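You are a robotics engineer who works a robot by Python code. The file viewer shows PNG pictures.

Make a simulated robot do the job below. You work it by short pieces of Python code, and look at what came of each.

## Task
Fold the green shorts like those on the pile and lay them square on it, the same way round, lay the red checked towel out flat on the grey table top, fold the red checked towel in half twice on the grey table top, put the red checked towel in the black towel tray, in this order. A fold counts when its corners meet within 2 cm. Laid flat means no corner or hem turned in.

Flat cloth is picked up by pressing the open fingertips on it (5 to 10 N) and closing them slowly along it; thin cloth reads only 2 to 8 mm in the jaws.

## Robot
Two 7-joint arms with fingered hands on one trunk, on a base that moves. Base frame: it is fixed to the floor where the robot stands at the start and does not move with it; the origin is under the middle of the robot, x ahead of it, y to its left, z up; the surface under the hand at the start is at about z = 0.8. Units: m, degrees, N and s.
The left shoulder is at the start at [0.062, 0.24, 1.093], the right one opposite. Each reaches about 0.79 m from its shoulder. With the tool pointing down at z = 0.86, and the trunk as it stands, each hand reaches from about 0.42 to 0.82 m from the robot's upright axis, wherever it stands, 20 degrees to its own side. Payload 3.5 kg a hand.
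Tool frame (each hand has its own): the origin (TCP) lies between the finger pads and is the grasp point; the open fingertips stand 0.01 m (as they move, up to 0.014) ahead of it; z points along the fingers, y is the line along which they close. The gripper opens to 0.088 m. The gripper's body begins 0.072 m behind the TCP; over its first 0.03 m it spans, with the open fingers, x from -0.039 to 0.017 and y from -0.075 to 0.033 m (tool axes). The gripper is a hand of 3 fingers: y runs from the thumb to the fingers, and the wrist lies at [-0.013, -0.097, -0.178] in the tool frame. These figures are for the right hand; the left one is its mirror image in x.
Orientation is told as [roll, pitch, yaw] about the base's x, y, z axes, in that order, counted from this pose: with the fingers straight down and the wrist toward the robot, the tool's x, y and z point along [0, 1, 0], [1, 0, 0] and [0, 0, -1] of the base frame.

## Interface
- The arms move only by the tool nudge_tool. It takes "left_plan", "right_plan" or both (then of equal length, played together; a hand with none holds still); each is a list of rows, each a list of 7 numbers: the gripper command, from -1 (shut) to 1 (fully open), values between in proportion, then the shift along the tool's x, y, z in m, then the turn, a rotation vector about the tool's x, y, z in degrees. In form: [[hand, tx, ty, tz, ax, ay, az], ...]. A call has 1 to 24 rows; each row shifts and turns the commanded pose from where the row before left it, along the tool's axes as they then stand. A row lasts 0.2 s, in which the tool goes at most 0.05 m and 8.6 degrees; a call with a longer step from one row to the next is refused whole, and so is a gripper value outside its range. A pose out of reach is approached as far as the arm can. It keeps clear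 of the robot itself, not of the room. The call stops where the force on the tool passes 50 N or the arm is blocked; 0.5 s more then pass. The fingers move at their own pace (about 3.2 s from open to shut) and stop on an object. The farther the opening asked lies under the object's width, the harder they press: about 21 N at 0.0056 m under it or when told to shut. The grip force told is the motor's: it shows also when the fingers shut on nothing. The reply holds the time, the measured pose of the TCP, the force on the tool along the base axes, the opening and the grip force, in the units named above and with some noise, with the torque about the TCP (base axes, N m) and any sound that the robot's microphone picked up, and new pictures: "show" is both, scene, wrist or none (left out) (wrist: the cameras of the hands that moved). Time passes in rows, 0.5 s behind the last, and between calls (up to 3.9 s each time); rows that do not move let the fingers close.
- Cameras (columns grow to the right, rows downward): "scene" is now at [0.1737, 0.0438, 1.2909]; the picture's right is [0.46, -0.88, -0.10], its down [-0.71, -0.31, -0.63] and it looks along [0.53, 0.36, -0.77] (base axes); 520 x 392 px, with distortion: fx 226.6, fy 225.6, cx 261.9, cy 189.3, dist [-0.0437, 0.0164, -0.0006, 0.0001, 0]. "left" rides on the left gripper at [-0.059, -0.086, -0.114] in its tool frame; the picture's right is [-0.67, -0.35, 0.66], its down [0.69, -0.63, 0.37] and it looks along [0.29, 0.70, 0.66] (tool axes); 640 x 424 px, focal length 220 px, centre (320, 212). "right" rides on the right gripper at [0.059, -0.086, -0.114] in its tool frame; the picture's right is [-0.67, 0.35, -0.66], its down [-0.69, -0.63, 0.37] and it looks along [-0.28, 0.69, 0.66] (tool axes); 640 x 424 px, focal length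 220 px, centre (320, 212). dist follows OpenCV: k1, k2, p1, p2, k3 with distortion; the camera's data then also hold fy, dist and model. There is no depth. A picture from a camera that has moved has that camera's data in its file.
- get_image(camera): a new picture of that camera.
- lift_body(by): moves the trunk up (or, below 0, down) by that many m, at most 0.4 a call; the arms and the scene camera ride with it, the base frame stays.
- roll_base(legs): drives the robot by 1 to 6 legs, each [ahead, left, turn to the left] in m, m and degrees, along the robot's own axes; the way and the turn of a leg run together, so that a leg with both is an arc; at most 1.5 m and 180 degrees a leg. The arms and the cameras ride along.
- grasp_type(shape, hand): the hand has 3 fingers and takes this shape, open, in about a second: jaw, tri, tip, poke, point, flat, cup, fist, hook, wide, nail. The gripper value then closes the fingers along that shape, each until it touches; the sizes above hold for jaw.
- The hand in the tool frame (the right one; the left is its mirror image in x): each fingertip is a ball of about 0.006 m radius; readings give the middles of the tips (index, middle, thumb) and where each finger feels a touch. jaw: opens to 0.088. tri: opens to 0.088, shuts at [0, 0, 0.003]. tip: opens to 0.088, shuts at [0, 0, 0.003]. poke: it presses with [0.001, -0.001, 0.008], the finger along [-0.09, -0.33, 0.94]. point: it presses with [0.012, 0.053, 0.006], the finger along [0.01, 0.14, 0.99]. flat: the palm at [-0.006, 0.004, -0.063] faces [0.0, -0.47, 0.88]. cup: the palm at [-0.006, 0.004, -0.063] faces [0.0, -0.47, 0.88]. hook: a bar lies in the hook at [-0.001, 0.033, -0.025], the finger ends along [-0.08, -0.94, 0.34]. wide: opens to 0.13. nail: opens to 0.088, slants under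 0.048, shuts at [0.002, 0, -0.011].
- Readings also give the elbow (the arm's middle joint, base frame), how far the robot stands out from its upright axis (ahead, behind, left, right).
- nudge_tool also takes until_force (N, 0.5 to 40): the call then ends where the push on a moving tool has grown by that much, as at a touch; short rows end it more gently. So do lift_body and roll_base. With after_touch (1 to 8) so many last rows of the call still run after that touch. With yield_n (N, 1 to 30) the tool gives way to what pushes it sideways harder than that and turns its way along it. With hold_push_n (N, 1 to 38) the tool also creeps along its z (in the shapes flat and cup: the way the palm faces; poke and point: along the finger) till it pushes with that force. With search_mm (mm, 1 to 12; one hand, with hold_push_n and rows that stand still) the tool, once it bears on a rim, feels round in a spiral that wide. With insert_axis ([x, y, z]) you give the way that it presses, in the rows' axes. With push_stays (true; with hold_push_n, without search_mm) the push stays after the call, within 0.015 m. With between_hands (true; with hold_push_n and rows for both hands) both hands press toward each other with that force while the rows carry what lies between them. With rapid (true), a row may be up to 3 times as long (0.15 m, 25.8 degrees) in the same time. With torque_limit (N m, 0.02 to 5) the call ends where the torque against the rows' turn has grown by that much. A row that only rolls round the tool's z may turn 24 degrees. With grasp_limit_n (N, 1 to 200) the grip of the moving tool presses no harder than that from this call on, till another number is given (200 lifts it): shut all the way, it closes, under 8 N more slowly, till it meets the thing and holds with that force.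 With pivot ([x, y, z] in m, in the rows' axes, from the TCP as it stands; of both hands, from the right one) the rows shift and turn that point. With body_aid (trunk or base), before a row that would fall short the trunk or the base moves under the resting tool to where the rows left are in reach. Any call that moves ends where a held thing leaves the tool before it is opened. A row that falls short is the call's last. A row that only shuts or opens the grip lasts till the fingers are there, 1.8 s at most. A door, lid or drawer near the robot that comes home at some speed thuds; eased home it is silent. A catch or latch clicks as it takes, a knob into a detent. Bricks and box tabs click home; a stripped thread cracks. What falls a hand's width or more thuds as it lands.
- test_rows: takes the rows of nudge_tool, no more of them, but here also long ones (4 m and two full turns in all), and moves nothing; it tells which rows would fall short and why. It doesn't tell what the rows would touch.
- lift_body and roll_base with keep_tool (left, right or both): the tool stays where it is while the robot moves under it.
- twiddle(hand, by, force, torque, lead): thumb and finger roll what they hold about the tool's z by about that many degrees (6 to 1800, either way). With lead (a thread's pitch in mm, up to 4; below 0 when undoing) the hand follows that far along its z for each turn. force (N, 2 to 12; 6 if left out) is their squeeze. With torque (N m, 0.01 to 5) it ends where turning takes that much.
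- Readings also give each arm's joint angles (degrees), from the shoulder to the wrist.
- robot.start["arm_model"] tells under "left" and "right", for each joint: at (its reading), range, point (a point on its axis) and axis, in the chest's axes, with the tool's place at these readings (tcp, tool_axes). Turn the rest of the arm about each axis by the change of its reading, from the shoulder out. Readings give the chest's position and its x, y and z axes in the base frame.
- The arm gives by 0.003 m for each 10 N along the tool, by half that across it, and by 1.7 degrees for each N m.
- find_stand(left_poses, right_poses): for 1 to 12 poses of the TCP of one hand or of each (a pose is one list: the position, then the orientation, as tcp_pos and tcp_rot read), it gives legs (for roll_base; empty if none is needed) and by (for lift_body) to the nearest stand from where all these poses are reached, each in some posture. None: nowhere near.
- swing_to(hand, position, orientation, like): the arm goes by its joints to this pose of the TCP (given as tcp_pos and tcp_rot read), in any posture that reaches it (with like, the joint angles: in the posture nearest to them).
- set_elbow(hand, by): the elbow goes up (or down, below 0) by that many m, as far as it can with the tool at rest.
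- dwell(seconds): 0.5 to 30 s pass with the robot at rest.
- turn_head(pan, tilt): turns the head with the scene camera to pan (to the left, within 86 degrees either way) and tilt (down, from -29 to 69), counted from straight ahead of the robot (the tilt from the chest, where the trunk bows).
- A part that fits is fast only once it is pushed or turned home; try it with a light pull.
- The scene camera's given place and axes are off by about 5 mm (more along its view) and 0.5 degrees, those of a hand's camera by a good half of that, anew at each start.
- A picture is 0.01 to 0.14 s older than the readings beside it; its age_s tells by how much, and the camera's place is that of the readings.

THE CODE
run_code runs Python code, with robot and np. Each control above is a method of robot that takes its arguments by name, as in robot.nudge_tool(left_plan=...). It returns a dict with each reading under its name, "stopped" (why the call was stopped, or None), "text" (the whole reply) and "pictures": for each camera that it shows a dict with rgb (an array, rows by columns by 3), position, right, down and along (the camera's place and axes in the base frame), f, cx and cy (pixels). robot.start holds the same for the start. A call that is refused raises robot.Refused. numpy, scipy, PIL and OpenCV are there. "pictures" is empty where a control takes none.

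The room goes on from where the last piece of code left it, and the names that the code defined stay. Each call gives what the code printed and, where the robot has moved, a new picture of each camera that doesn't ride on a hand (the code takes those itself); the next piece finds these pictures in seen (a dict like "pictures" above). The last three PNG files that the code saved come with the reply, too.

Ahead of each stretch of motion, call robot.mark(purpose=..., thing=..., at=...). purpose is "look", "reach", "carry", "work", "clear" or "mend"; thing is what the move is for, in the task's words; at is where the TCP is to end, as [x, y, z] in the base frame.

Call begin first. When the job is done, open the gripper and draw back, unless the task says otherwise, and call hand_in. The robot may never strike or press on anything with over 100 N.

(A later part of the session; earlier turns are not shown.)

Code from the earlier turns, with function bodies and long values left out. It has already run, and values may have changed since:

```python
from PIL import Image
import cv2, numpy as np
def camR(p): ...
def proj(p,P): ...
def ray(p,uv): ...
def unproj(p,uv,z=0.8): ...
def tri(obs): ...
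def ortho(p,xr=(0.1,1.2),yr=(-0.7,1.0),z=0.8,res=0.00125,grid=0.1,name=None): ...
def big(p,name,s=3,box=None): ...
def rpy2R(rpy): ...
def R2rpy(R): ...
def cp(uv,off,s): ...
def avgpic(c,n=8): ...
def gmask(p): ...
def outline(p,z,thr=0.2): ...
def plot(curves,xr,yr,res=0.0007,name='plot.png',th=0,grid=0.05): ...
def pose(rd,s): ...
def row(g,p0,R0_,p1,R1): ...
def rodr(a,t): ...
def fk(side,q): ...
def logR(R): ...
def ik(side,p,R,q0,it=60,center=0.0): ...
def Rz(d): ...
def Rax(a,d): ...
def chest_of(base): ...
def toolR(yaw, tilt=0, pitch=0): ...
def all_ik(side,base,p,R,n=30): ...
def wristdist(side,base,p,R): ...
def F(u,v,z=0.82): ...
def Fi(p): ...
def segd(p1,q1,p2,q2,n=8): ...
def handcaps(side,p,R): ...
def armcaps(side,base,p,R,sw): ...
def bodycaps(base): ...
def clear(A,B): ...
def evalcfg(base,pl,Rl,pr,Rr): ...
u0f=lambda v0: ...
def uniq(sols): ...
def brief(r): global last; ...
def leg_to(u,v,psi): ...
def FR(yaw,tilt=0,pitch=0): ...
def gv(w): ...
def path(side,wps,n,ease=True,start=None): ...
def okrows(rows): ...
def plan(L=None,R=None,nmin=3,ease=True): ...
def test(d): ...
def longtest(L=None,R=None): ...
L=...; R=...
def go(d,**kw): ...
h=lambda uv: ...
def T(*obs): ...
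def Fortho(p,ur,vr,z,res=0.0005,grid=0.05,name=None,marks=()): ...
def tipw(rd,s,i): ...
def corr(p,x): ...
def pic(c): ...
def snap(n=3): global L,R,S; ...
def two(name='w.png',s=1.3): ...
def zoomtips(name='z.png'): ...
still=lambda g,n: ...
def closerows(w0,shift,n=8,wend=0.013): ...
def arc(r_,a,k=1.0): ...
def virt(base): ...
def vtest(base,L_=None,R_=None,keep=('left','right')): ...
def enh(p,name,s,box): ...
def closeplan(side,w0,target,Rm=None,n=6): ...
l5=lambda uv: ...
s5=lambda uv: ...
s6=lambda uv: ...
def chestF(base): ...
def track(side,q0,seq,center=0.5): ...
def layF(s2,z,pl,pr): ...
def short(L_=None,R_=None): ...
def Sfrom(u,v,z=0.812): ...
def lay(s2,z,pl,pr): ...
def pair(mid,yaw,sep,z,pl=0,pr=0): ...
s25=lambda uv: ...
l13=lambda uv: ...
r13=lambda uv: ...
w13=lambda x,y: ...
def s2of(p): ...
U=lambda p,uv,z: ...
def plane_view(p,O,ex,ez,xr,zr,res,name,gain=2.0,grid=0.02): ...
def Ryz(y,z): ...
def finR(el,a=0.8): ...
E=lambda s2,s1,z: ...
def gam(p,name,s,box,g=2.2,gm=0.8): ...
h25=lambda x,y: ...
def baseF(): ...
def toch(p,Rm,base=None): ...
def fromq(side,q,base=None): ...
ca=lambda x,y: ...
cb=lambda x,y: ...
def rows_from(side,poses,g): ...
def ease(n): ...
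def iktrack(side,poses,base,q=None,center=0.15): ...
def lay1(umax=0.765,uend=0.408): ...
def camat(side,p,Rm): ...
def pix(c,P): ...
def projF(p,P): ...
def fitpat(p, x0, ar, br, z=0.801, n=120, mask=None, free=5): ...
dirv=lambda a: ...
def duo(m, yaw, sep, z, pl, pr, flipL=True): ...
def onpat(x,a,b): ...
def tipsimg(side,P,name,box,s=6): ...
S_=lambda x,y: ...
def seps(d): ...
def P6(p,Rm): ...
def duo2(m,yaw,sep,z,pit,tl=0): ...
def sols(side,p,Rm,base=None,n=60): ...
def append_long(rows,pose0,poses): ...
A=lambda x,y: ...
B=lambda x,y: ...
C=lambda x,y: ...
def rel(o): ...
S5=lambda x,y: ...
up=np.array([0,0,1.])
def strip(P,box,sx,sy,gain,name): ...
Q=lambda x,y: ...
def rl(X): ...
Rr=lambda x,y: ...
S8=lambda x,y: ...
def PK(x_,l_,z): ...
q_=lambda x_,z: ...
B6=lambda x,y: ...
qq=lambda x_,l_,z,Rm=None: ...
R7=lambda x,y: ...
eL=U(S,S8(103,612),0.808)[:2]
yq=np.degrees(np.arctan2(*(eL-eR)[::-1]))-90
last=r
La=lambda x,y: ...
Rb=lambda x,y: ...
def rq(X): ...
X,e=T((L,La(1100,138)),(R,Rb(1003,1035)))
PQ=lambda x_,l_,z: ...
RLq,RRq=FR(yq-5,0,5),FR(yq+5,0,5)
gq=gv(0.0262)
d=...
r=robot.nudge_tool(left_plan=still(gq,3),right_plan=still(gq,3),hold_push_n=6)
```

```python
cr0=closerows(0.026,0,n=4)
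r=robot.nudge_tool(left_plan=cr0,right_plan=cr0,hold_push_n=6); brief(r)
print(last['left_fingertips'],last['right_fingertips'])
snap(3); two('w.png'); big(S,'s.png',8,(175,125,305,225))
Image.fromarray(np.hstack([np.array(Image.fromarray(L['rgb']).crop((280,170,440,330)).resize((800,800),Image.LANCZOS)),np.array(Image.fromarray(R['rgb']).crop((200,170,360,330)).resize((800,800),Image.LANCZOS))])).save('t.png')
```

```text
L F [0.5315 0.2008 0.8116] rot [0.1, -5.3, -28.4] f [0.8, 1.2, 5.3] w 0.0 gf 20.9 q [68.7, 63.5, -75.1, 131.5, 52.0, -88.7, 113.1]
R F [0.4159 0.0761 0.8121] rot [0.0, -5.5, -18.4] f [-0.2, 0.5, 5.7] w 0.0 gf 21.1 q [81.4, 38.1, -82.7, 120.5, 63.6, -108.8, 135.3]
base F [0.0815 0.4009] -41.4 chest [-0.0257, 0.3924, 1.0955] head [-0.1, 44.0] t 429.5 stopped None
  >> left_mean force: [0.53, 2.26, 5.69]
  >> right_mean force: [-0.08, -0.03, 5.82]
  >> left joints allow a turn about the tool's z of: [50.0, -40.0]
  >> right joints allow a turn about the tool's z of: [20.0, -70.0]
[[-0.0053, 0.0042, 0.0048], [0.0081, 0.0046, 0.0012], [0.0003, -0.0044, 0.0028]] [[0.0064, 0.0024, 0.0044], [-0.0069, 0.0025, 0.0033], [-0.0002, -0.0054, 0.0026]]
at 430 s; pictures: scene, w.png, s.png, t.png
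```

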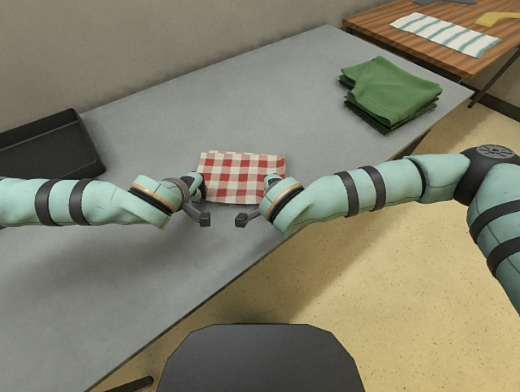

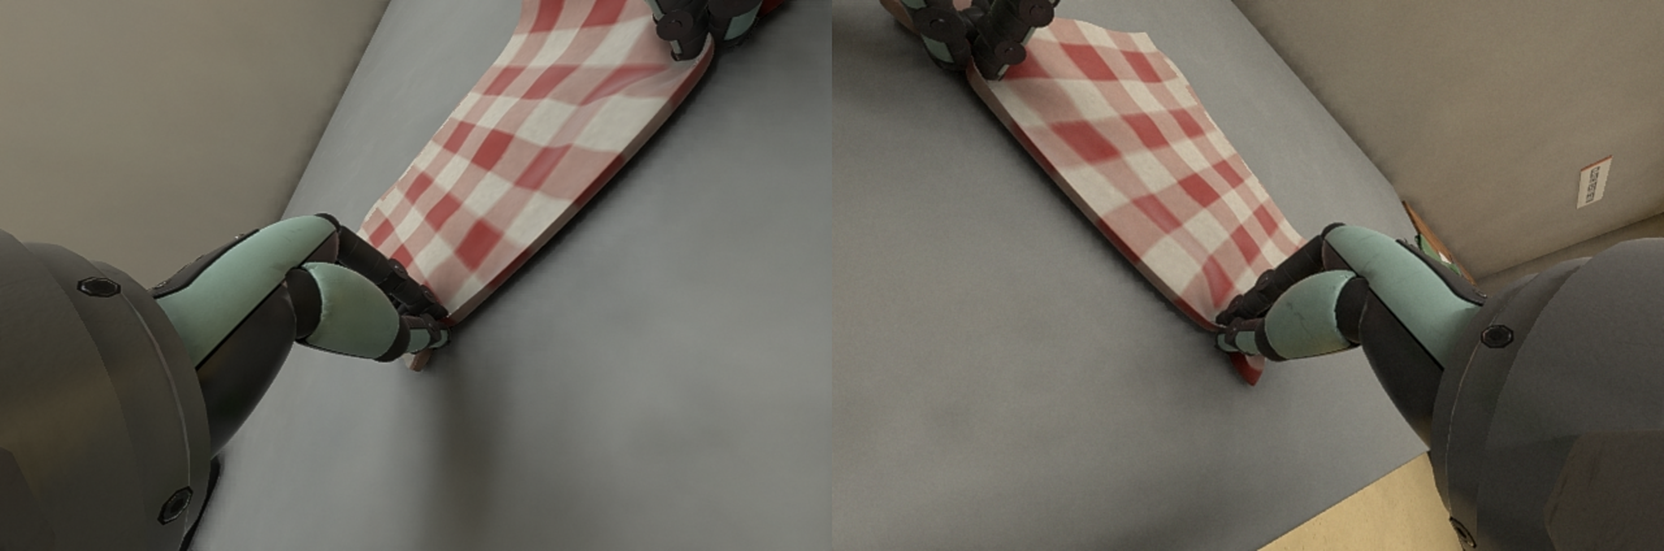

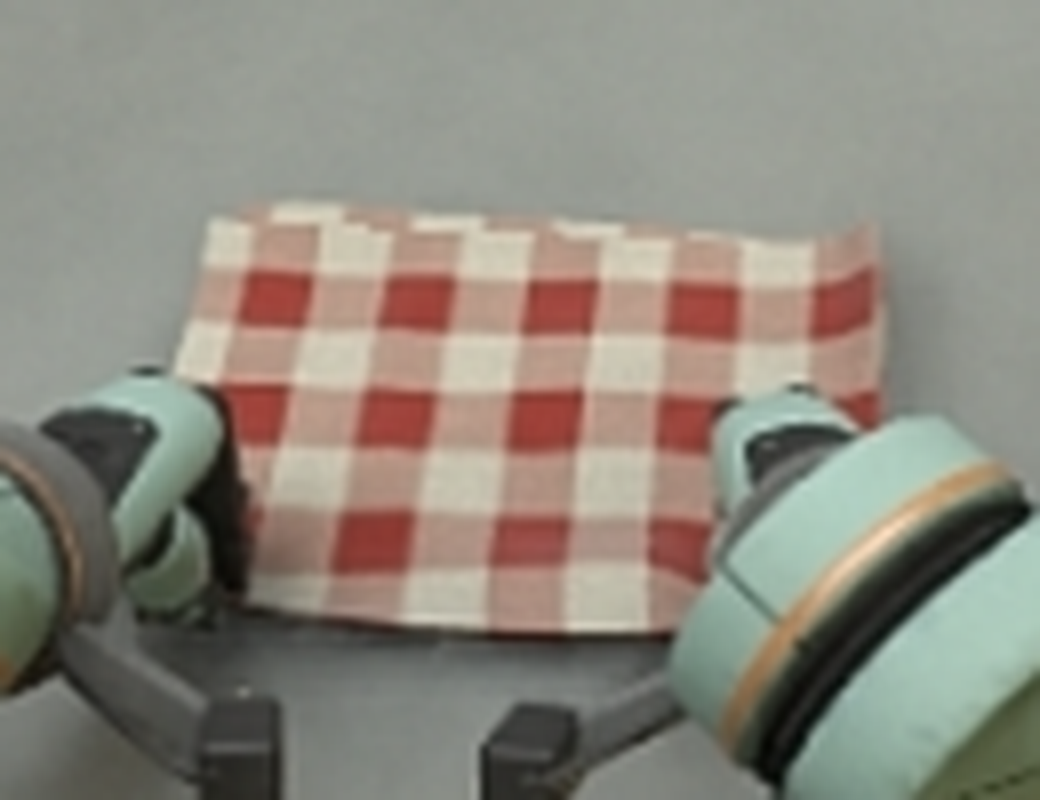

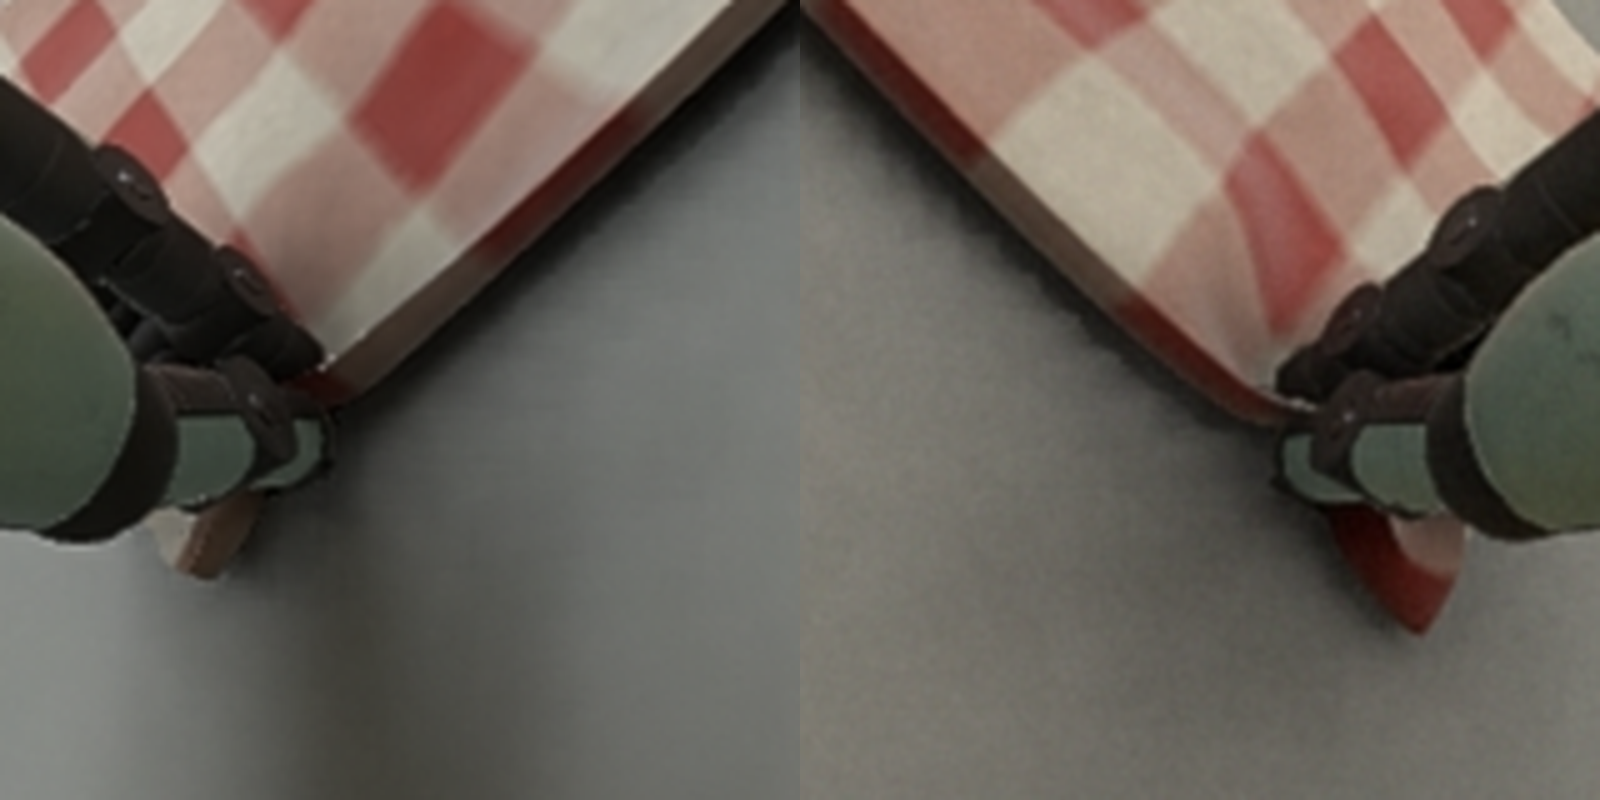

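```python
pL,RL=pose(last,'left'); pR,RR=pose(last,'right'); fq=F(*dirv(yq),0)
robot.mark(purpose='carry',thing='red checked towel (to the black towel tray)',at=list(map(float,F(0.85,0.42,0.835))))
d=plan(L=[(1,pL+0.05*up+0.014*fq,FR(yq-5,0,15),-1)],R=[(1,pR+0.05*up+0.014*fq,FR(yq+5,0,15),-1)],nmin=5)
r=go(d); snap(3); two('w.png'); big(S,'s.png',8,(175,125,305,225))
Image.fromarray(np.hstack([np.array(Image.fromarray(L['rgb']).crop((280,170,440,330)).resize((800,800),Image.LANCZOS)),np.array(Image.fromarray(R['rgb']).crop((200,170,360,330)).resize((800,800),Image.LANCZOS))])).save('t.png')
print(last['left_fingertips'],last['right_fingertips'])
```

```text
L F [0.542  0.191  0.8589] rot [-0.2, -14.9, -28.4] f [1.0, 0.7, -3.5] w 0.0 gf 21.3 q [69.1, 66.1, -71.5, 136.5, 47.0, -92.2, 116.2]
R F [0.4264 0.066  0.859 ] rot [-0.4, -14.7, -18.2] f [-1.4, -1.0, -3.3] w 0.0 gf 21.1 q [84.1, 39.3, -81.0, 125.0, 62.3, -116.6, 139.5]
base F [0.0815 0.4009] -41.4 chest [-0.024, 0.3921, 1.0954] head [-0.1, 44.0] t 430.9 stopped None
  >> left joints allow a turn about the tool's z of: [60.0, -40.0]
  >> right joints allow a turn about the tool's z of: [20.0, -80.0]
[[-0.0053, 0.0042, 0.0048], [0.0081, 0.0046, 0.0012], [0.0003, -0.0044, 0.0028]] [[0.0061, 0.0014, 0.0031], [-0.0069, 0.0025, 0.0033], [-0.0008, -0.0054, 0.0027]]
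at 431 s; pictures: scene, w.png, s.png, t.png
```

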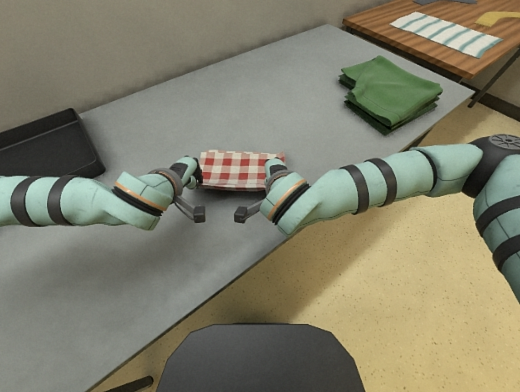

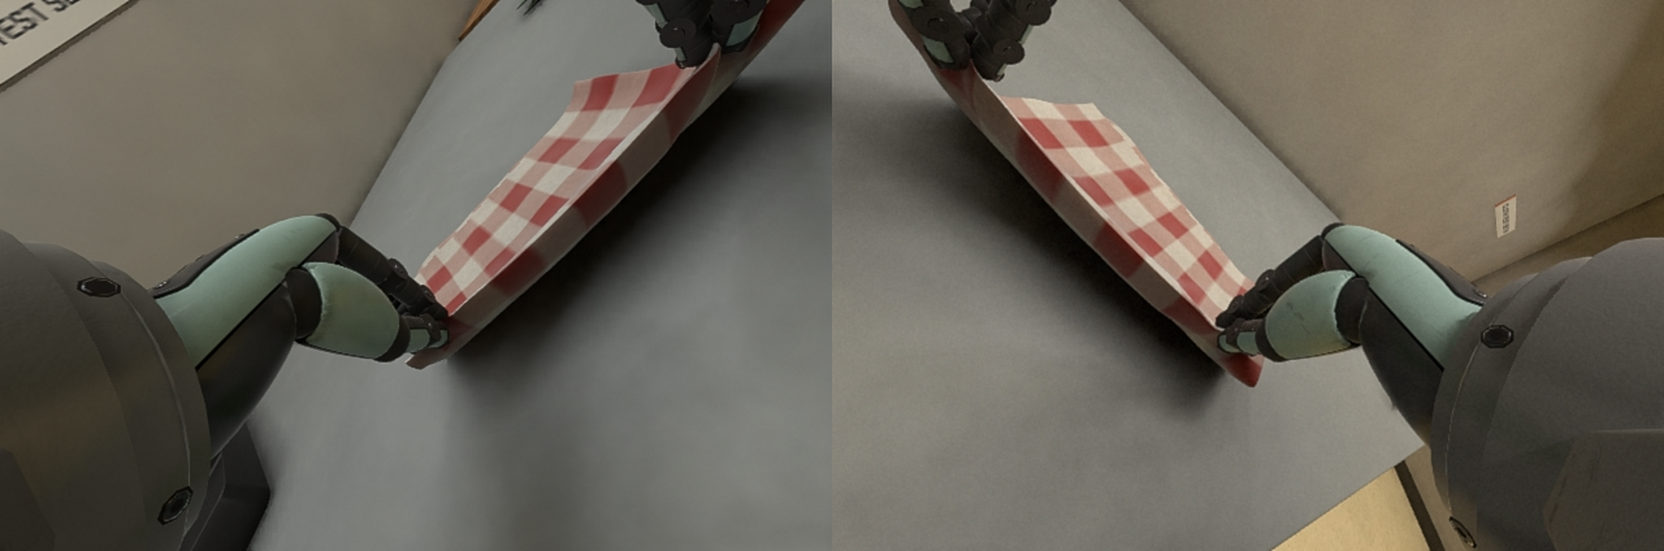

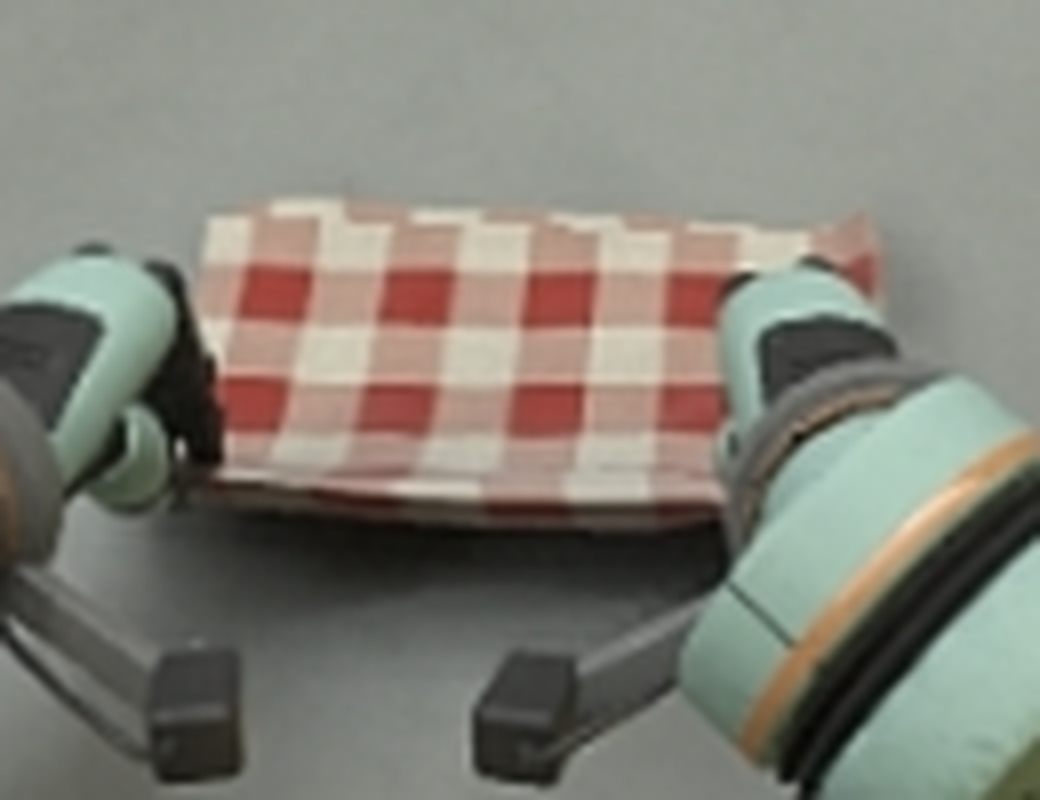

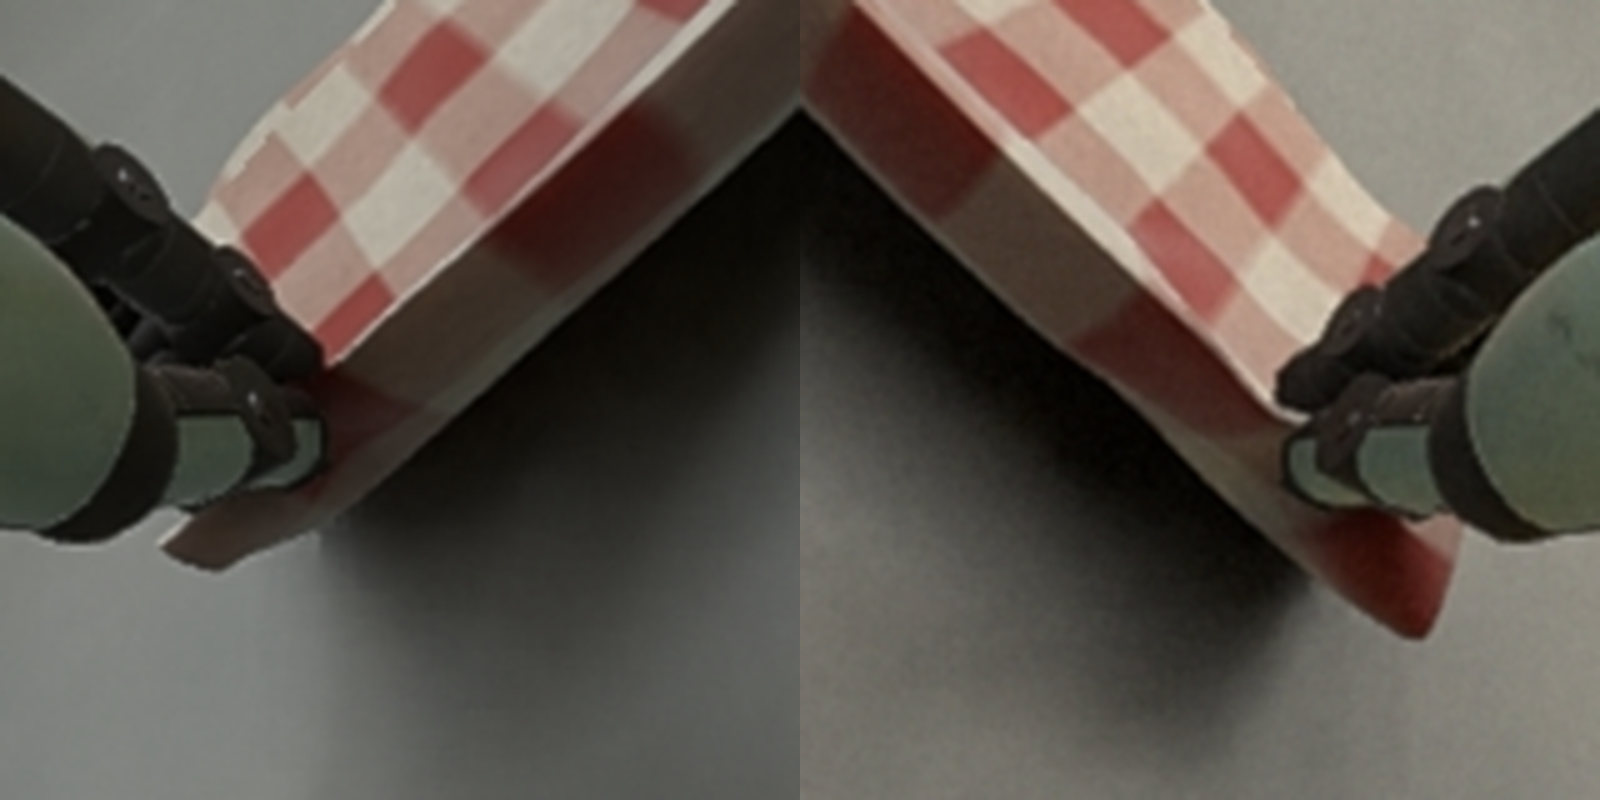

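```python
pl,pr=Fi(pose(last,'left')[0])[:2],Fi(pose(last,'right')[0])[:2]; c3=(pl+pr)/2; sep3=float(np.linalg.norm(pl-pr))+0.002; b=baseF()
def duo3(m_,yaw,z,pit,toe=7):
    n=dirv(yaw+90)*sep3/2; m_=np.array(m_)
    return (F(*(m_+n),z),FR(yaw-toe,0,pit)),(F(*(m_-n),z),FR(yaw+toe,0,pit))
top=np.array(b[:2])+0.655*dirv(b[2]); print(c3,top)
W=[(0.3,duo3(c3+0.05*dirv(yq),yq,0.93,24)),(0.6,duo3(c3+0.115*dirv(yq),yq,1.01,32)),(1,duo3(top,b[2],1.135,38))]
d=plan(L=[(f,*w[0],-1) for f,w in W],R=[(f,*w[1],-1) for f,w in W],nmin=13); t=robot.test_rows(**d); ok='every row is in reach' in t['text']; print(ok,seps(d))
if ok:
    r=go(d); snap(3); two('w.png'); big(S,'s.png',4,(130,0,380,200))
```

```text
[0.4842 0.1285] [ 0.5728 -0.0323]
True [0.1707 0.1712 0.1717 0.1721 0.1725 0.1726 0.1724 0.1721 0.172  0.1721 0.1721 0.1722 0.1723]
L F [0.6294 0.0315 1.1351] rot [0.0, -37.8, -28.3] f [-0.2, 0.4, 1.0] w 0.0 gf 20.7 q [99.8, 56.1, -61.3, 105.0, 56.6, -83.4, 96.2]
R F [ 0.5148 -0.098   1.1346] rot [0.4, -38.0, -14.5] f [0.7, 1.9, -2.5] w 0.0 gf 21.2 q [103.4, 58.2, -66.8, 105.4, 56.4, -79.5, 98.2]
base F [0.0815 0.4009] -41.4 chest [-0.0238, 0.3907, 1.0957] head [-0.1, 44.0] t 434.0 stopped None
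  >> left joints allow a turn about the tool's z of: [290.0, -60.0]
  >> right joints allow a turn about the tool's z of: [60.0, -280.0]
at 434 s; pictures: scene, w.png, s.png
```

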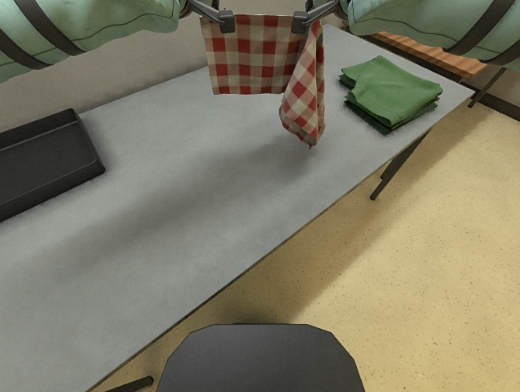

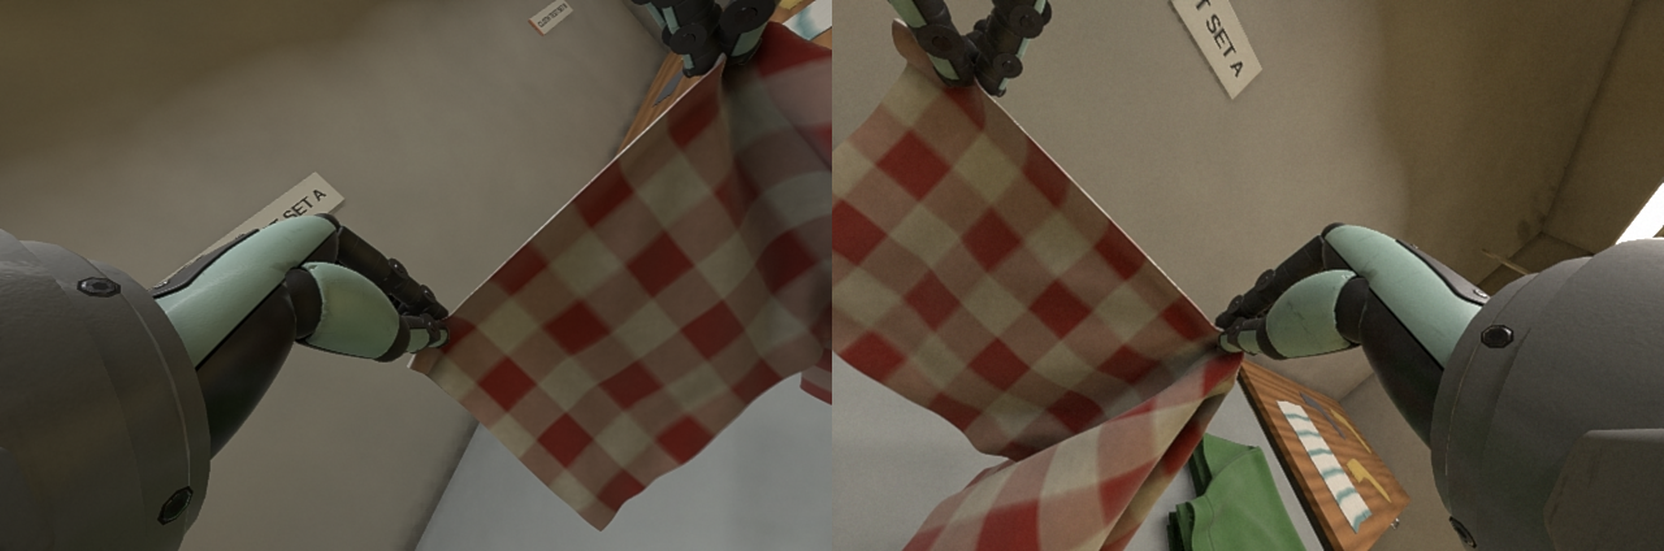

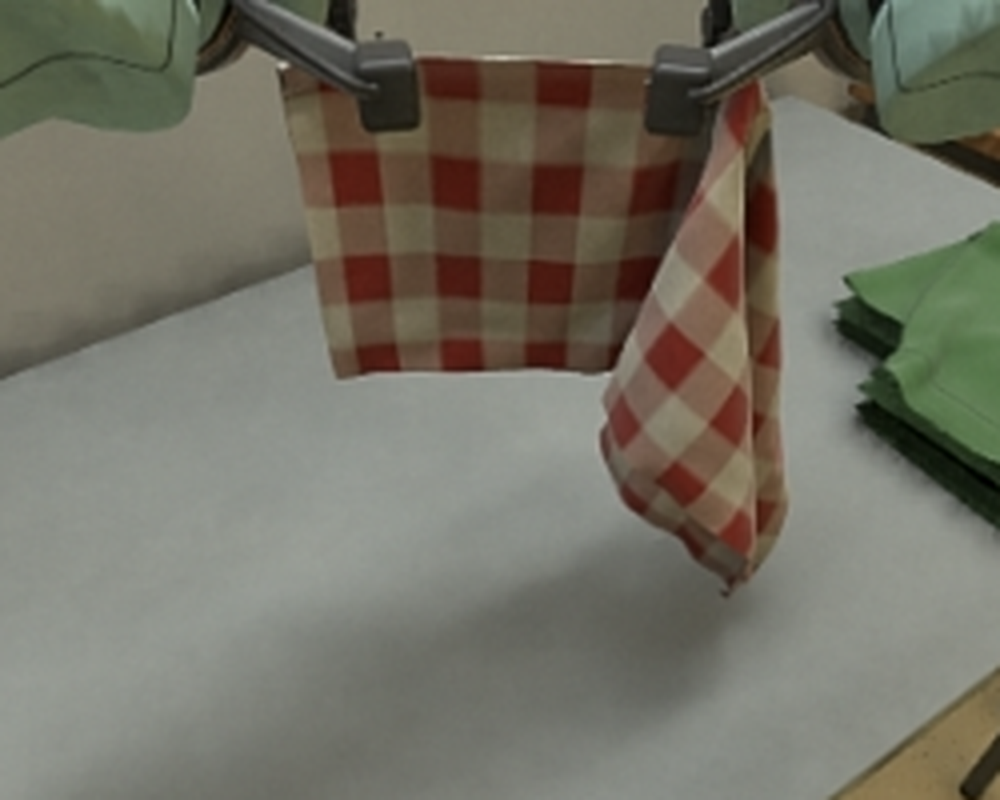

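```python
def RB(x_,y_,z): b=baseF(); return F(*(np.array(b[:2])+x_*dirv(b[2])+y_*dirv(b[2]+90)),z)
def RO(yaw,tilt=0,pitch=0): return FR(yaw+baseF()[2],tilt,pitch)
def toB(X): b=baseF(); d_=np.array(X[:2])-np.array(b[:2]); return np.array([d_@dirv(b[2]),d_@dirv(b[2]+90),X[2]]).round(4)
print(toB(Fi(pose(last,'left')[0])),toB(Fi(pose(last,'right')[0])))
for Lt in ((RB(0.56,0.06,1.43),RO(-10,0,55)),(RB(0.58,0.06,1.44),RO(-15,-20,60)),(RB(0.58,0.06,1.44),RO(-15,25,60))):
    Rs=[(RB(0.59,-0.015,1.295),RO(7,0,50)),(RB(0.55,-0.14,1.2),RO(7,35,40)),(RB(0.53,-0.16,1.0),RO(0,88,0)),(RB(0.57,0.02,0.97),RO(0,88,0))]
    print(short([Lt]*4,Rs))
    print(iktrack('left',[Lt],baseF()))
for o in iktrack('right',Rs,baseF()): print(o)
```

```text
[0.6552 0.0853 1.1351] [ 0.6549 -0.0877  1.1346]
['every row is in reach']
[(array([127.,  53., -48.,  92.,  71., -93.,  83.]), np.float64(0.0), np.float64(0.486))]
['every row is in reach']
[(array([118.,  59., -45.,  89.,  72., -56.,  68.]), np.float64(0.0), np.float64(0.494))]
['every row is in reach']
[(array([ 131.,   45.,  -56.,   86.,   60., -104.,   82.]), np.float64(0.0), np.float64(0.504))]
(array([119.,  49., -60., 102.,  64., -97., 102.]), np.float64(0.0), np.float64(0.445))
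(array([ 84.,  86., -44., 121.,  70., -38.,  85.]), np.float64(0.0), np.float64(0.364))
(array([ 62.,  84., -67., 114.,  53.,  22., 106.]), np.float64(0.0), np.float64(0.384))
(array([ 47.,  34., -34., 102.,  60., -22.,  90.]), np.float64(0.0), np.float64(0.424))
at 436 s; pictures: scene
```

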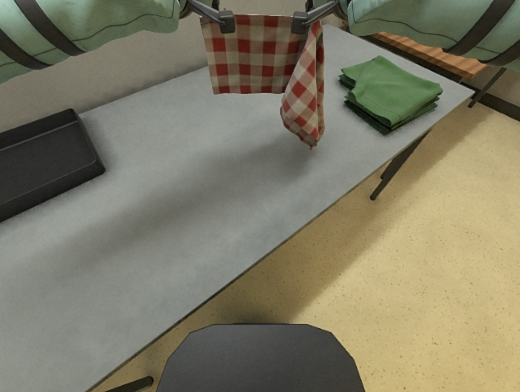

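```python
Lt=(RB(0.57,0.06,1.435),RO(-10,0,52)); g=gv(0.04)
d1=plan(L=[(1,*Lt,-1)],R=[(0.5,RB(0.628,-0.07,1.205),RO(7,0,42),-1),(1,RB(0.59,-0.02,1.298),RO(7,0,48),-1)],nmin=10); print(seps(d1))
st_=(RB(0.59,-0.02,1.298),RO(7,0,48))
rr=still(gv(0.024),1)+path('right',[(0.3,RB(0.565,-0.07,1.29),RO(7,8,45),g),(1,RB(0.52,-0.19,1.15),RO(5,45,28),g)],10,start=st_)
d={'left_plan':d1['left_plan']+still(-1,len(rr)),'right_plan':d1['right_plan']+rr}
t=robot.test_rows(**d); ok='every row is in reach' in t['text'] and okrows(rr); print(ok,len(d['left_plan']))
if ok:
    robot.mark(purpose='mend',thing='red checked towel (hang it out after its inner half slipped)',at=list(map(float,Lt[0])))
    r=go(d); snap(3); two('w.png'); big(S,'s.png',4,(130,0,380,220))
```

```text
[0.1712 0.169  0.1667 0.165  0.1643 0.1637 0.1623 0.161  0.1602 0.1599]
True 21
L F [0.5483 0.0691 1.4347] rot [-0.2, -52.1, -31.5] f [1.8, 3.4, -1.5] w 0.0 gf 21.3 q [129.0, 52.5, -49.9, 87.5, 75.1, -92.3, 80.8]
R F [ 0.3451 -0.0869  1.1496] rot [45.0, -28.2, -16.8] f [0.7, 0.4, -0.9] w 0.0398 gf 0.0 q [74.2, 101.1, -45.6, 123.5, 97.8, -20.1, 62.0]
base F [0.0815 0.4009] -41.4 chest [-0.0251, 0.3904, 1.096] head [-0.1, 44.0] t 441.1 stopped None
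  >> left joints allow a turn about the tool's z of: [100.0, -100.0]
  >> right joints allow a turn about the tool's z of: [120.0, 0.0]
at 441 s; pictures: scene, w.png, s.png
```

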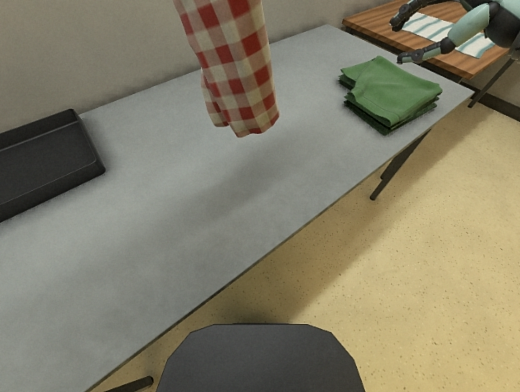

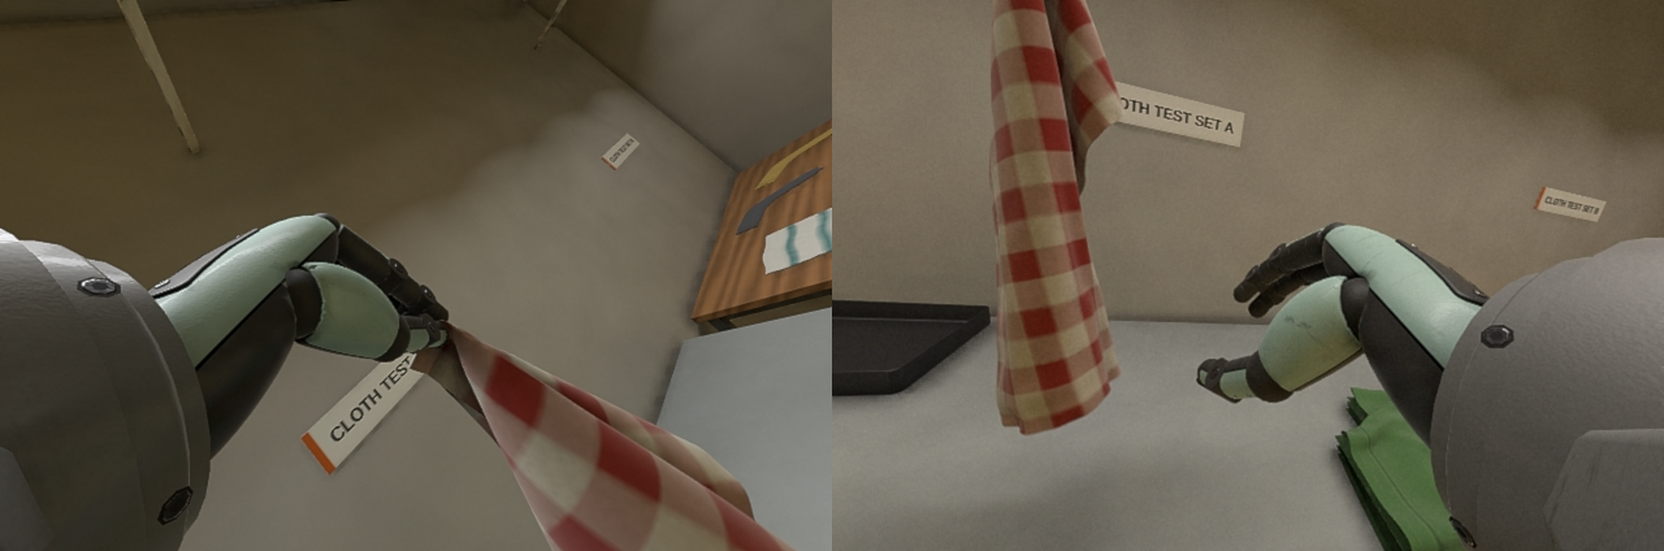

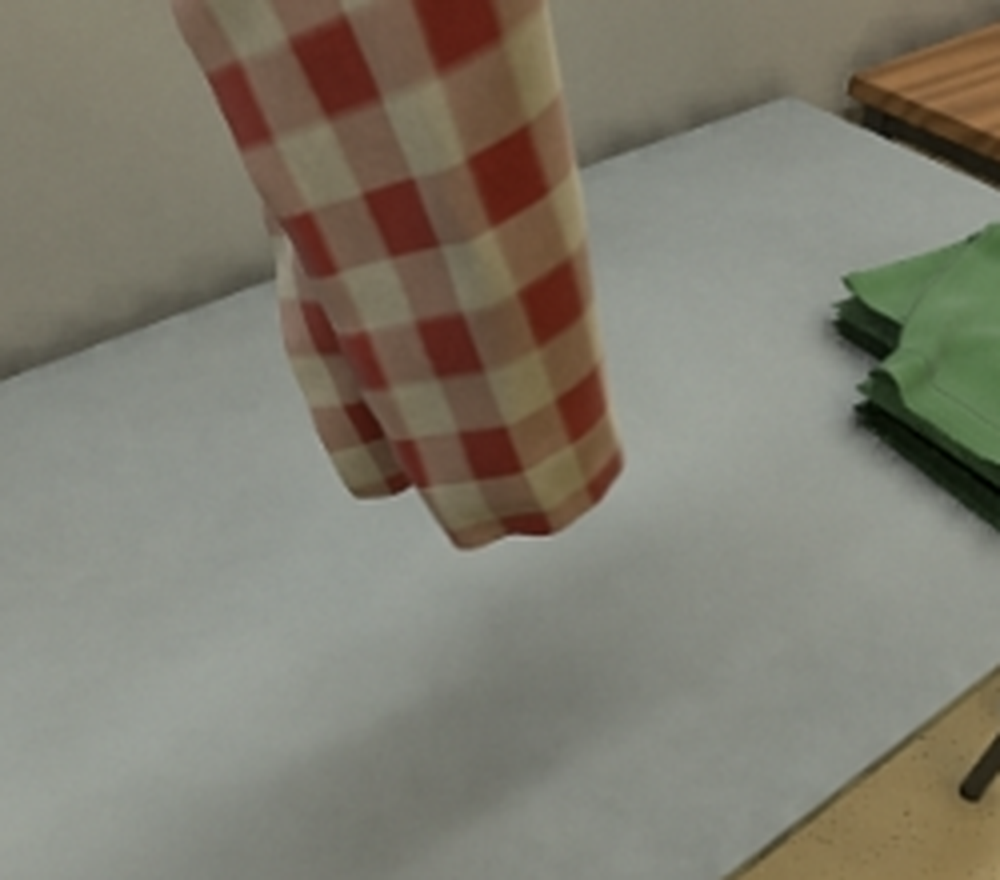

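```python
snap(5); gam(R,'a.png',4,(100,0,260,350),1.4); gam(R,'b.png',10,(115,240,235,345),1.4)
for s in ('left','right'): print(s,toB(Fi(pose(last,s)[0])))
print(toB(Fi(R['position'])),toB(Fi(S['position'])),toB(Fi(L['position'])))
```

```text
left [0.5695 0.0598 1.4347]
right [ 0.5203 -0.1915  1.1496]
[ 0.3863 -0.2434  1.2198] [ 0.1827 -0.0009  1.2853] [0.4206 0.0299 1.4365]
at 446 s; pictures: a.png, b.png
```

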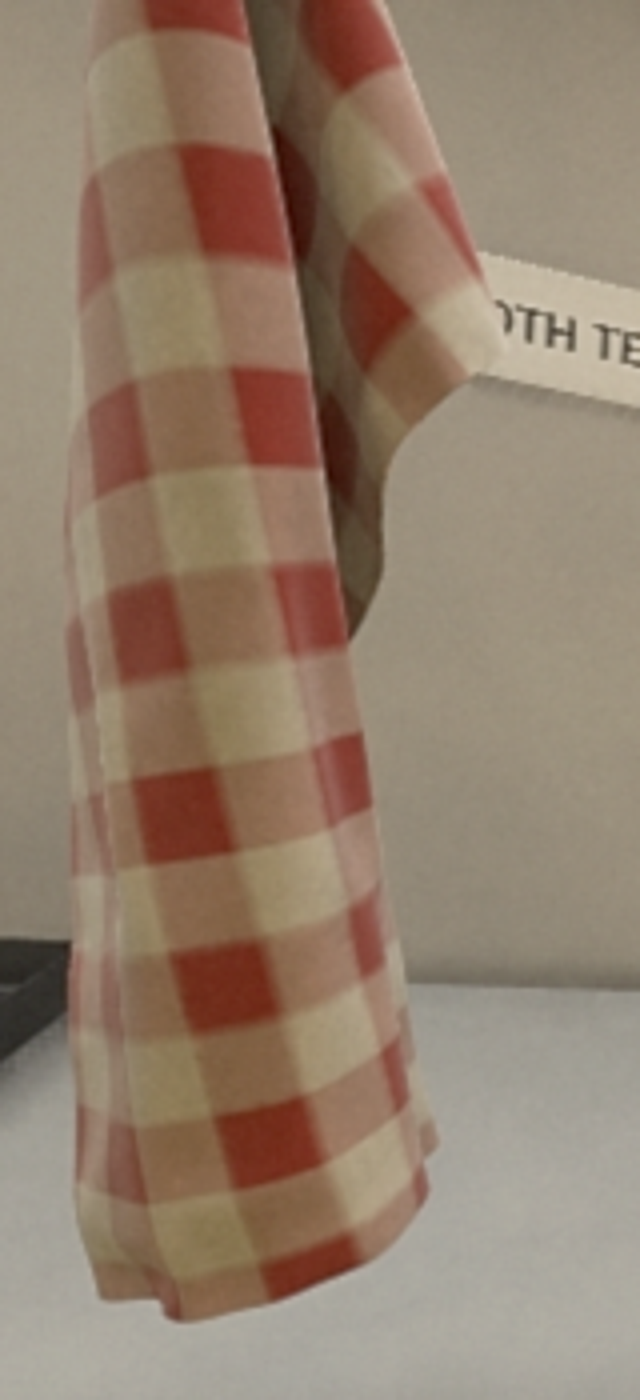

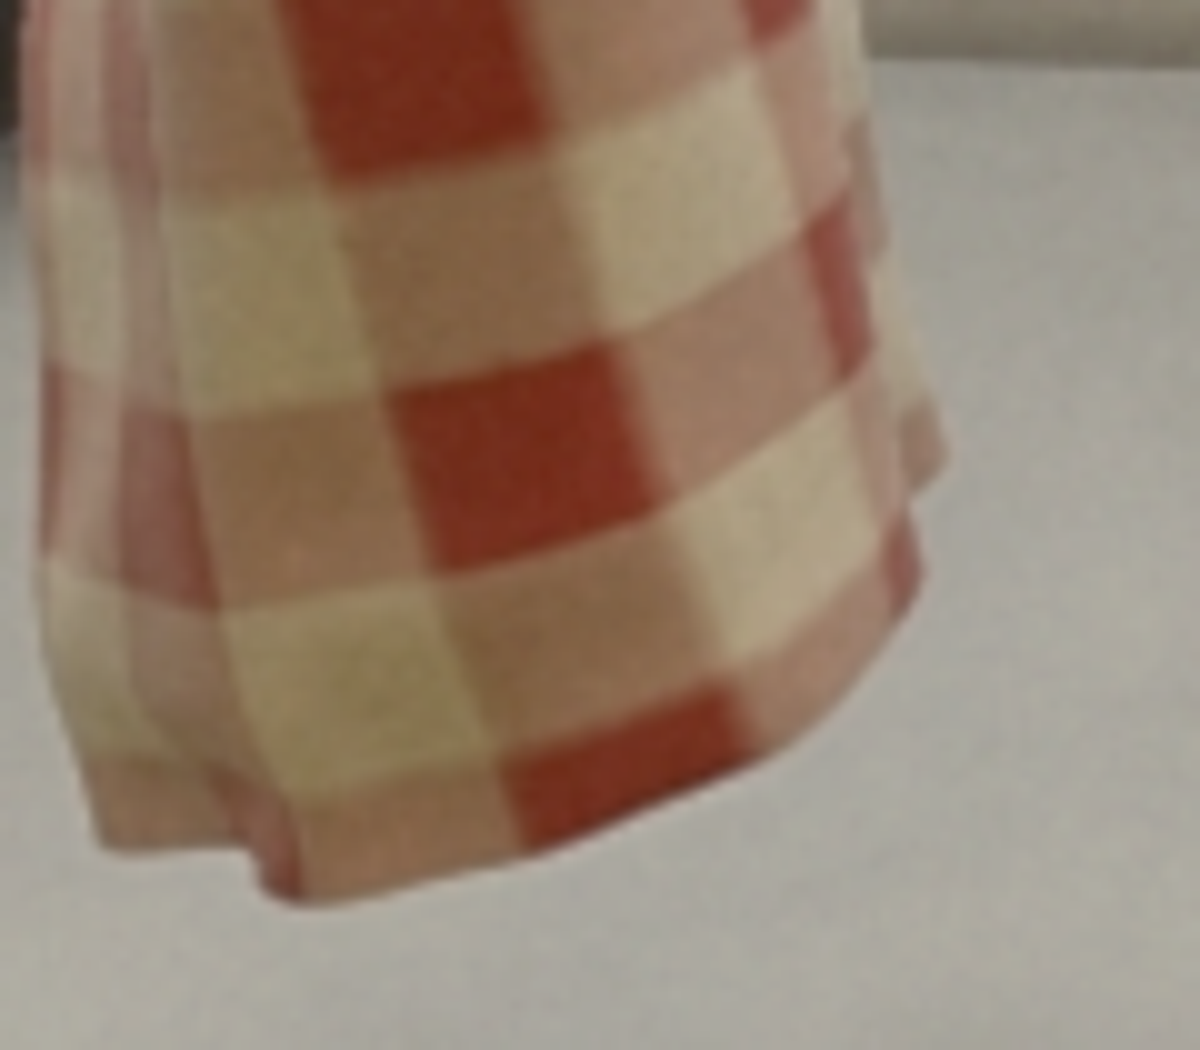

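```python
Lt=(RB(0.56,0.075,1.445),RO(-75,0,52))
d=plan(L=[(1,*Lt,-1)],nmin=10); t=robot.test_rows(**d); ok='every row is in reach' in t['text']; print(ok)
if ok:
    robot.mark(purpose='mend',thing='red checked towel (turn its corners toward the free hand)',at=list(map(float,Lt[0])))
    r=go(d); snap(5); two('w.png'); big(S,'s.png',5,(150,0,350,170)); gam(R,'a.png',4,(60,0,280,370),1.4)
```

```text
True
L F [0.5524 0.0888 1.4444] rot [0.2, -51.9, -96.6] f [2.1, 3.1, -3.0] w 0.0 gf 20.9 q [117.3, 44.6, -18.3, 48.8, 137.9, -86.6, -0.2]
R F [ 0.3454 -0.0855  1.1497] rot [45.0, -27.9, -16.8] f [2.1, 0.0, -1.3] w 0.0398 gf 0.1 q [74.4, 101.2, -45.6, 123.7, 98.0, -20.4, 62.2]
base F [0.0815 0.4009] -41.4 chest [-0.0245, 0.3907, 1.0959] head [-0.1, 44.0] t 449.5 stopped None
  >> left joints allow a turn about the tool's z of: [20.0, -120.0]
at 450 s; pictures: scene, w.png, s.png, a.png
```

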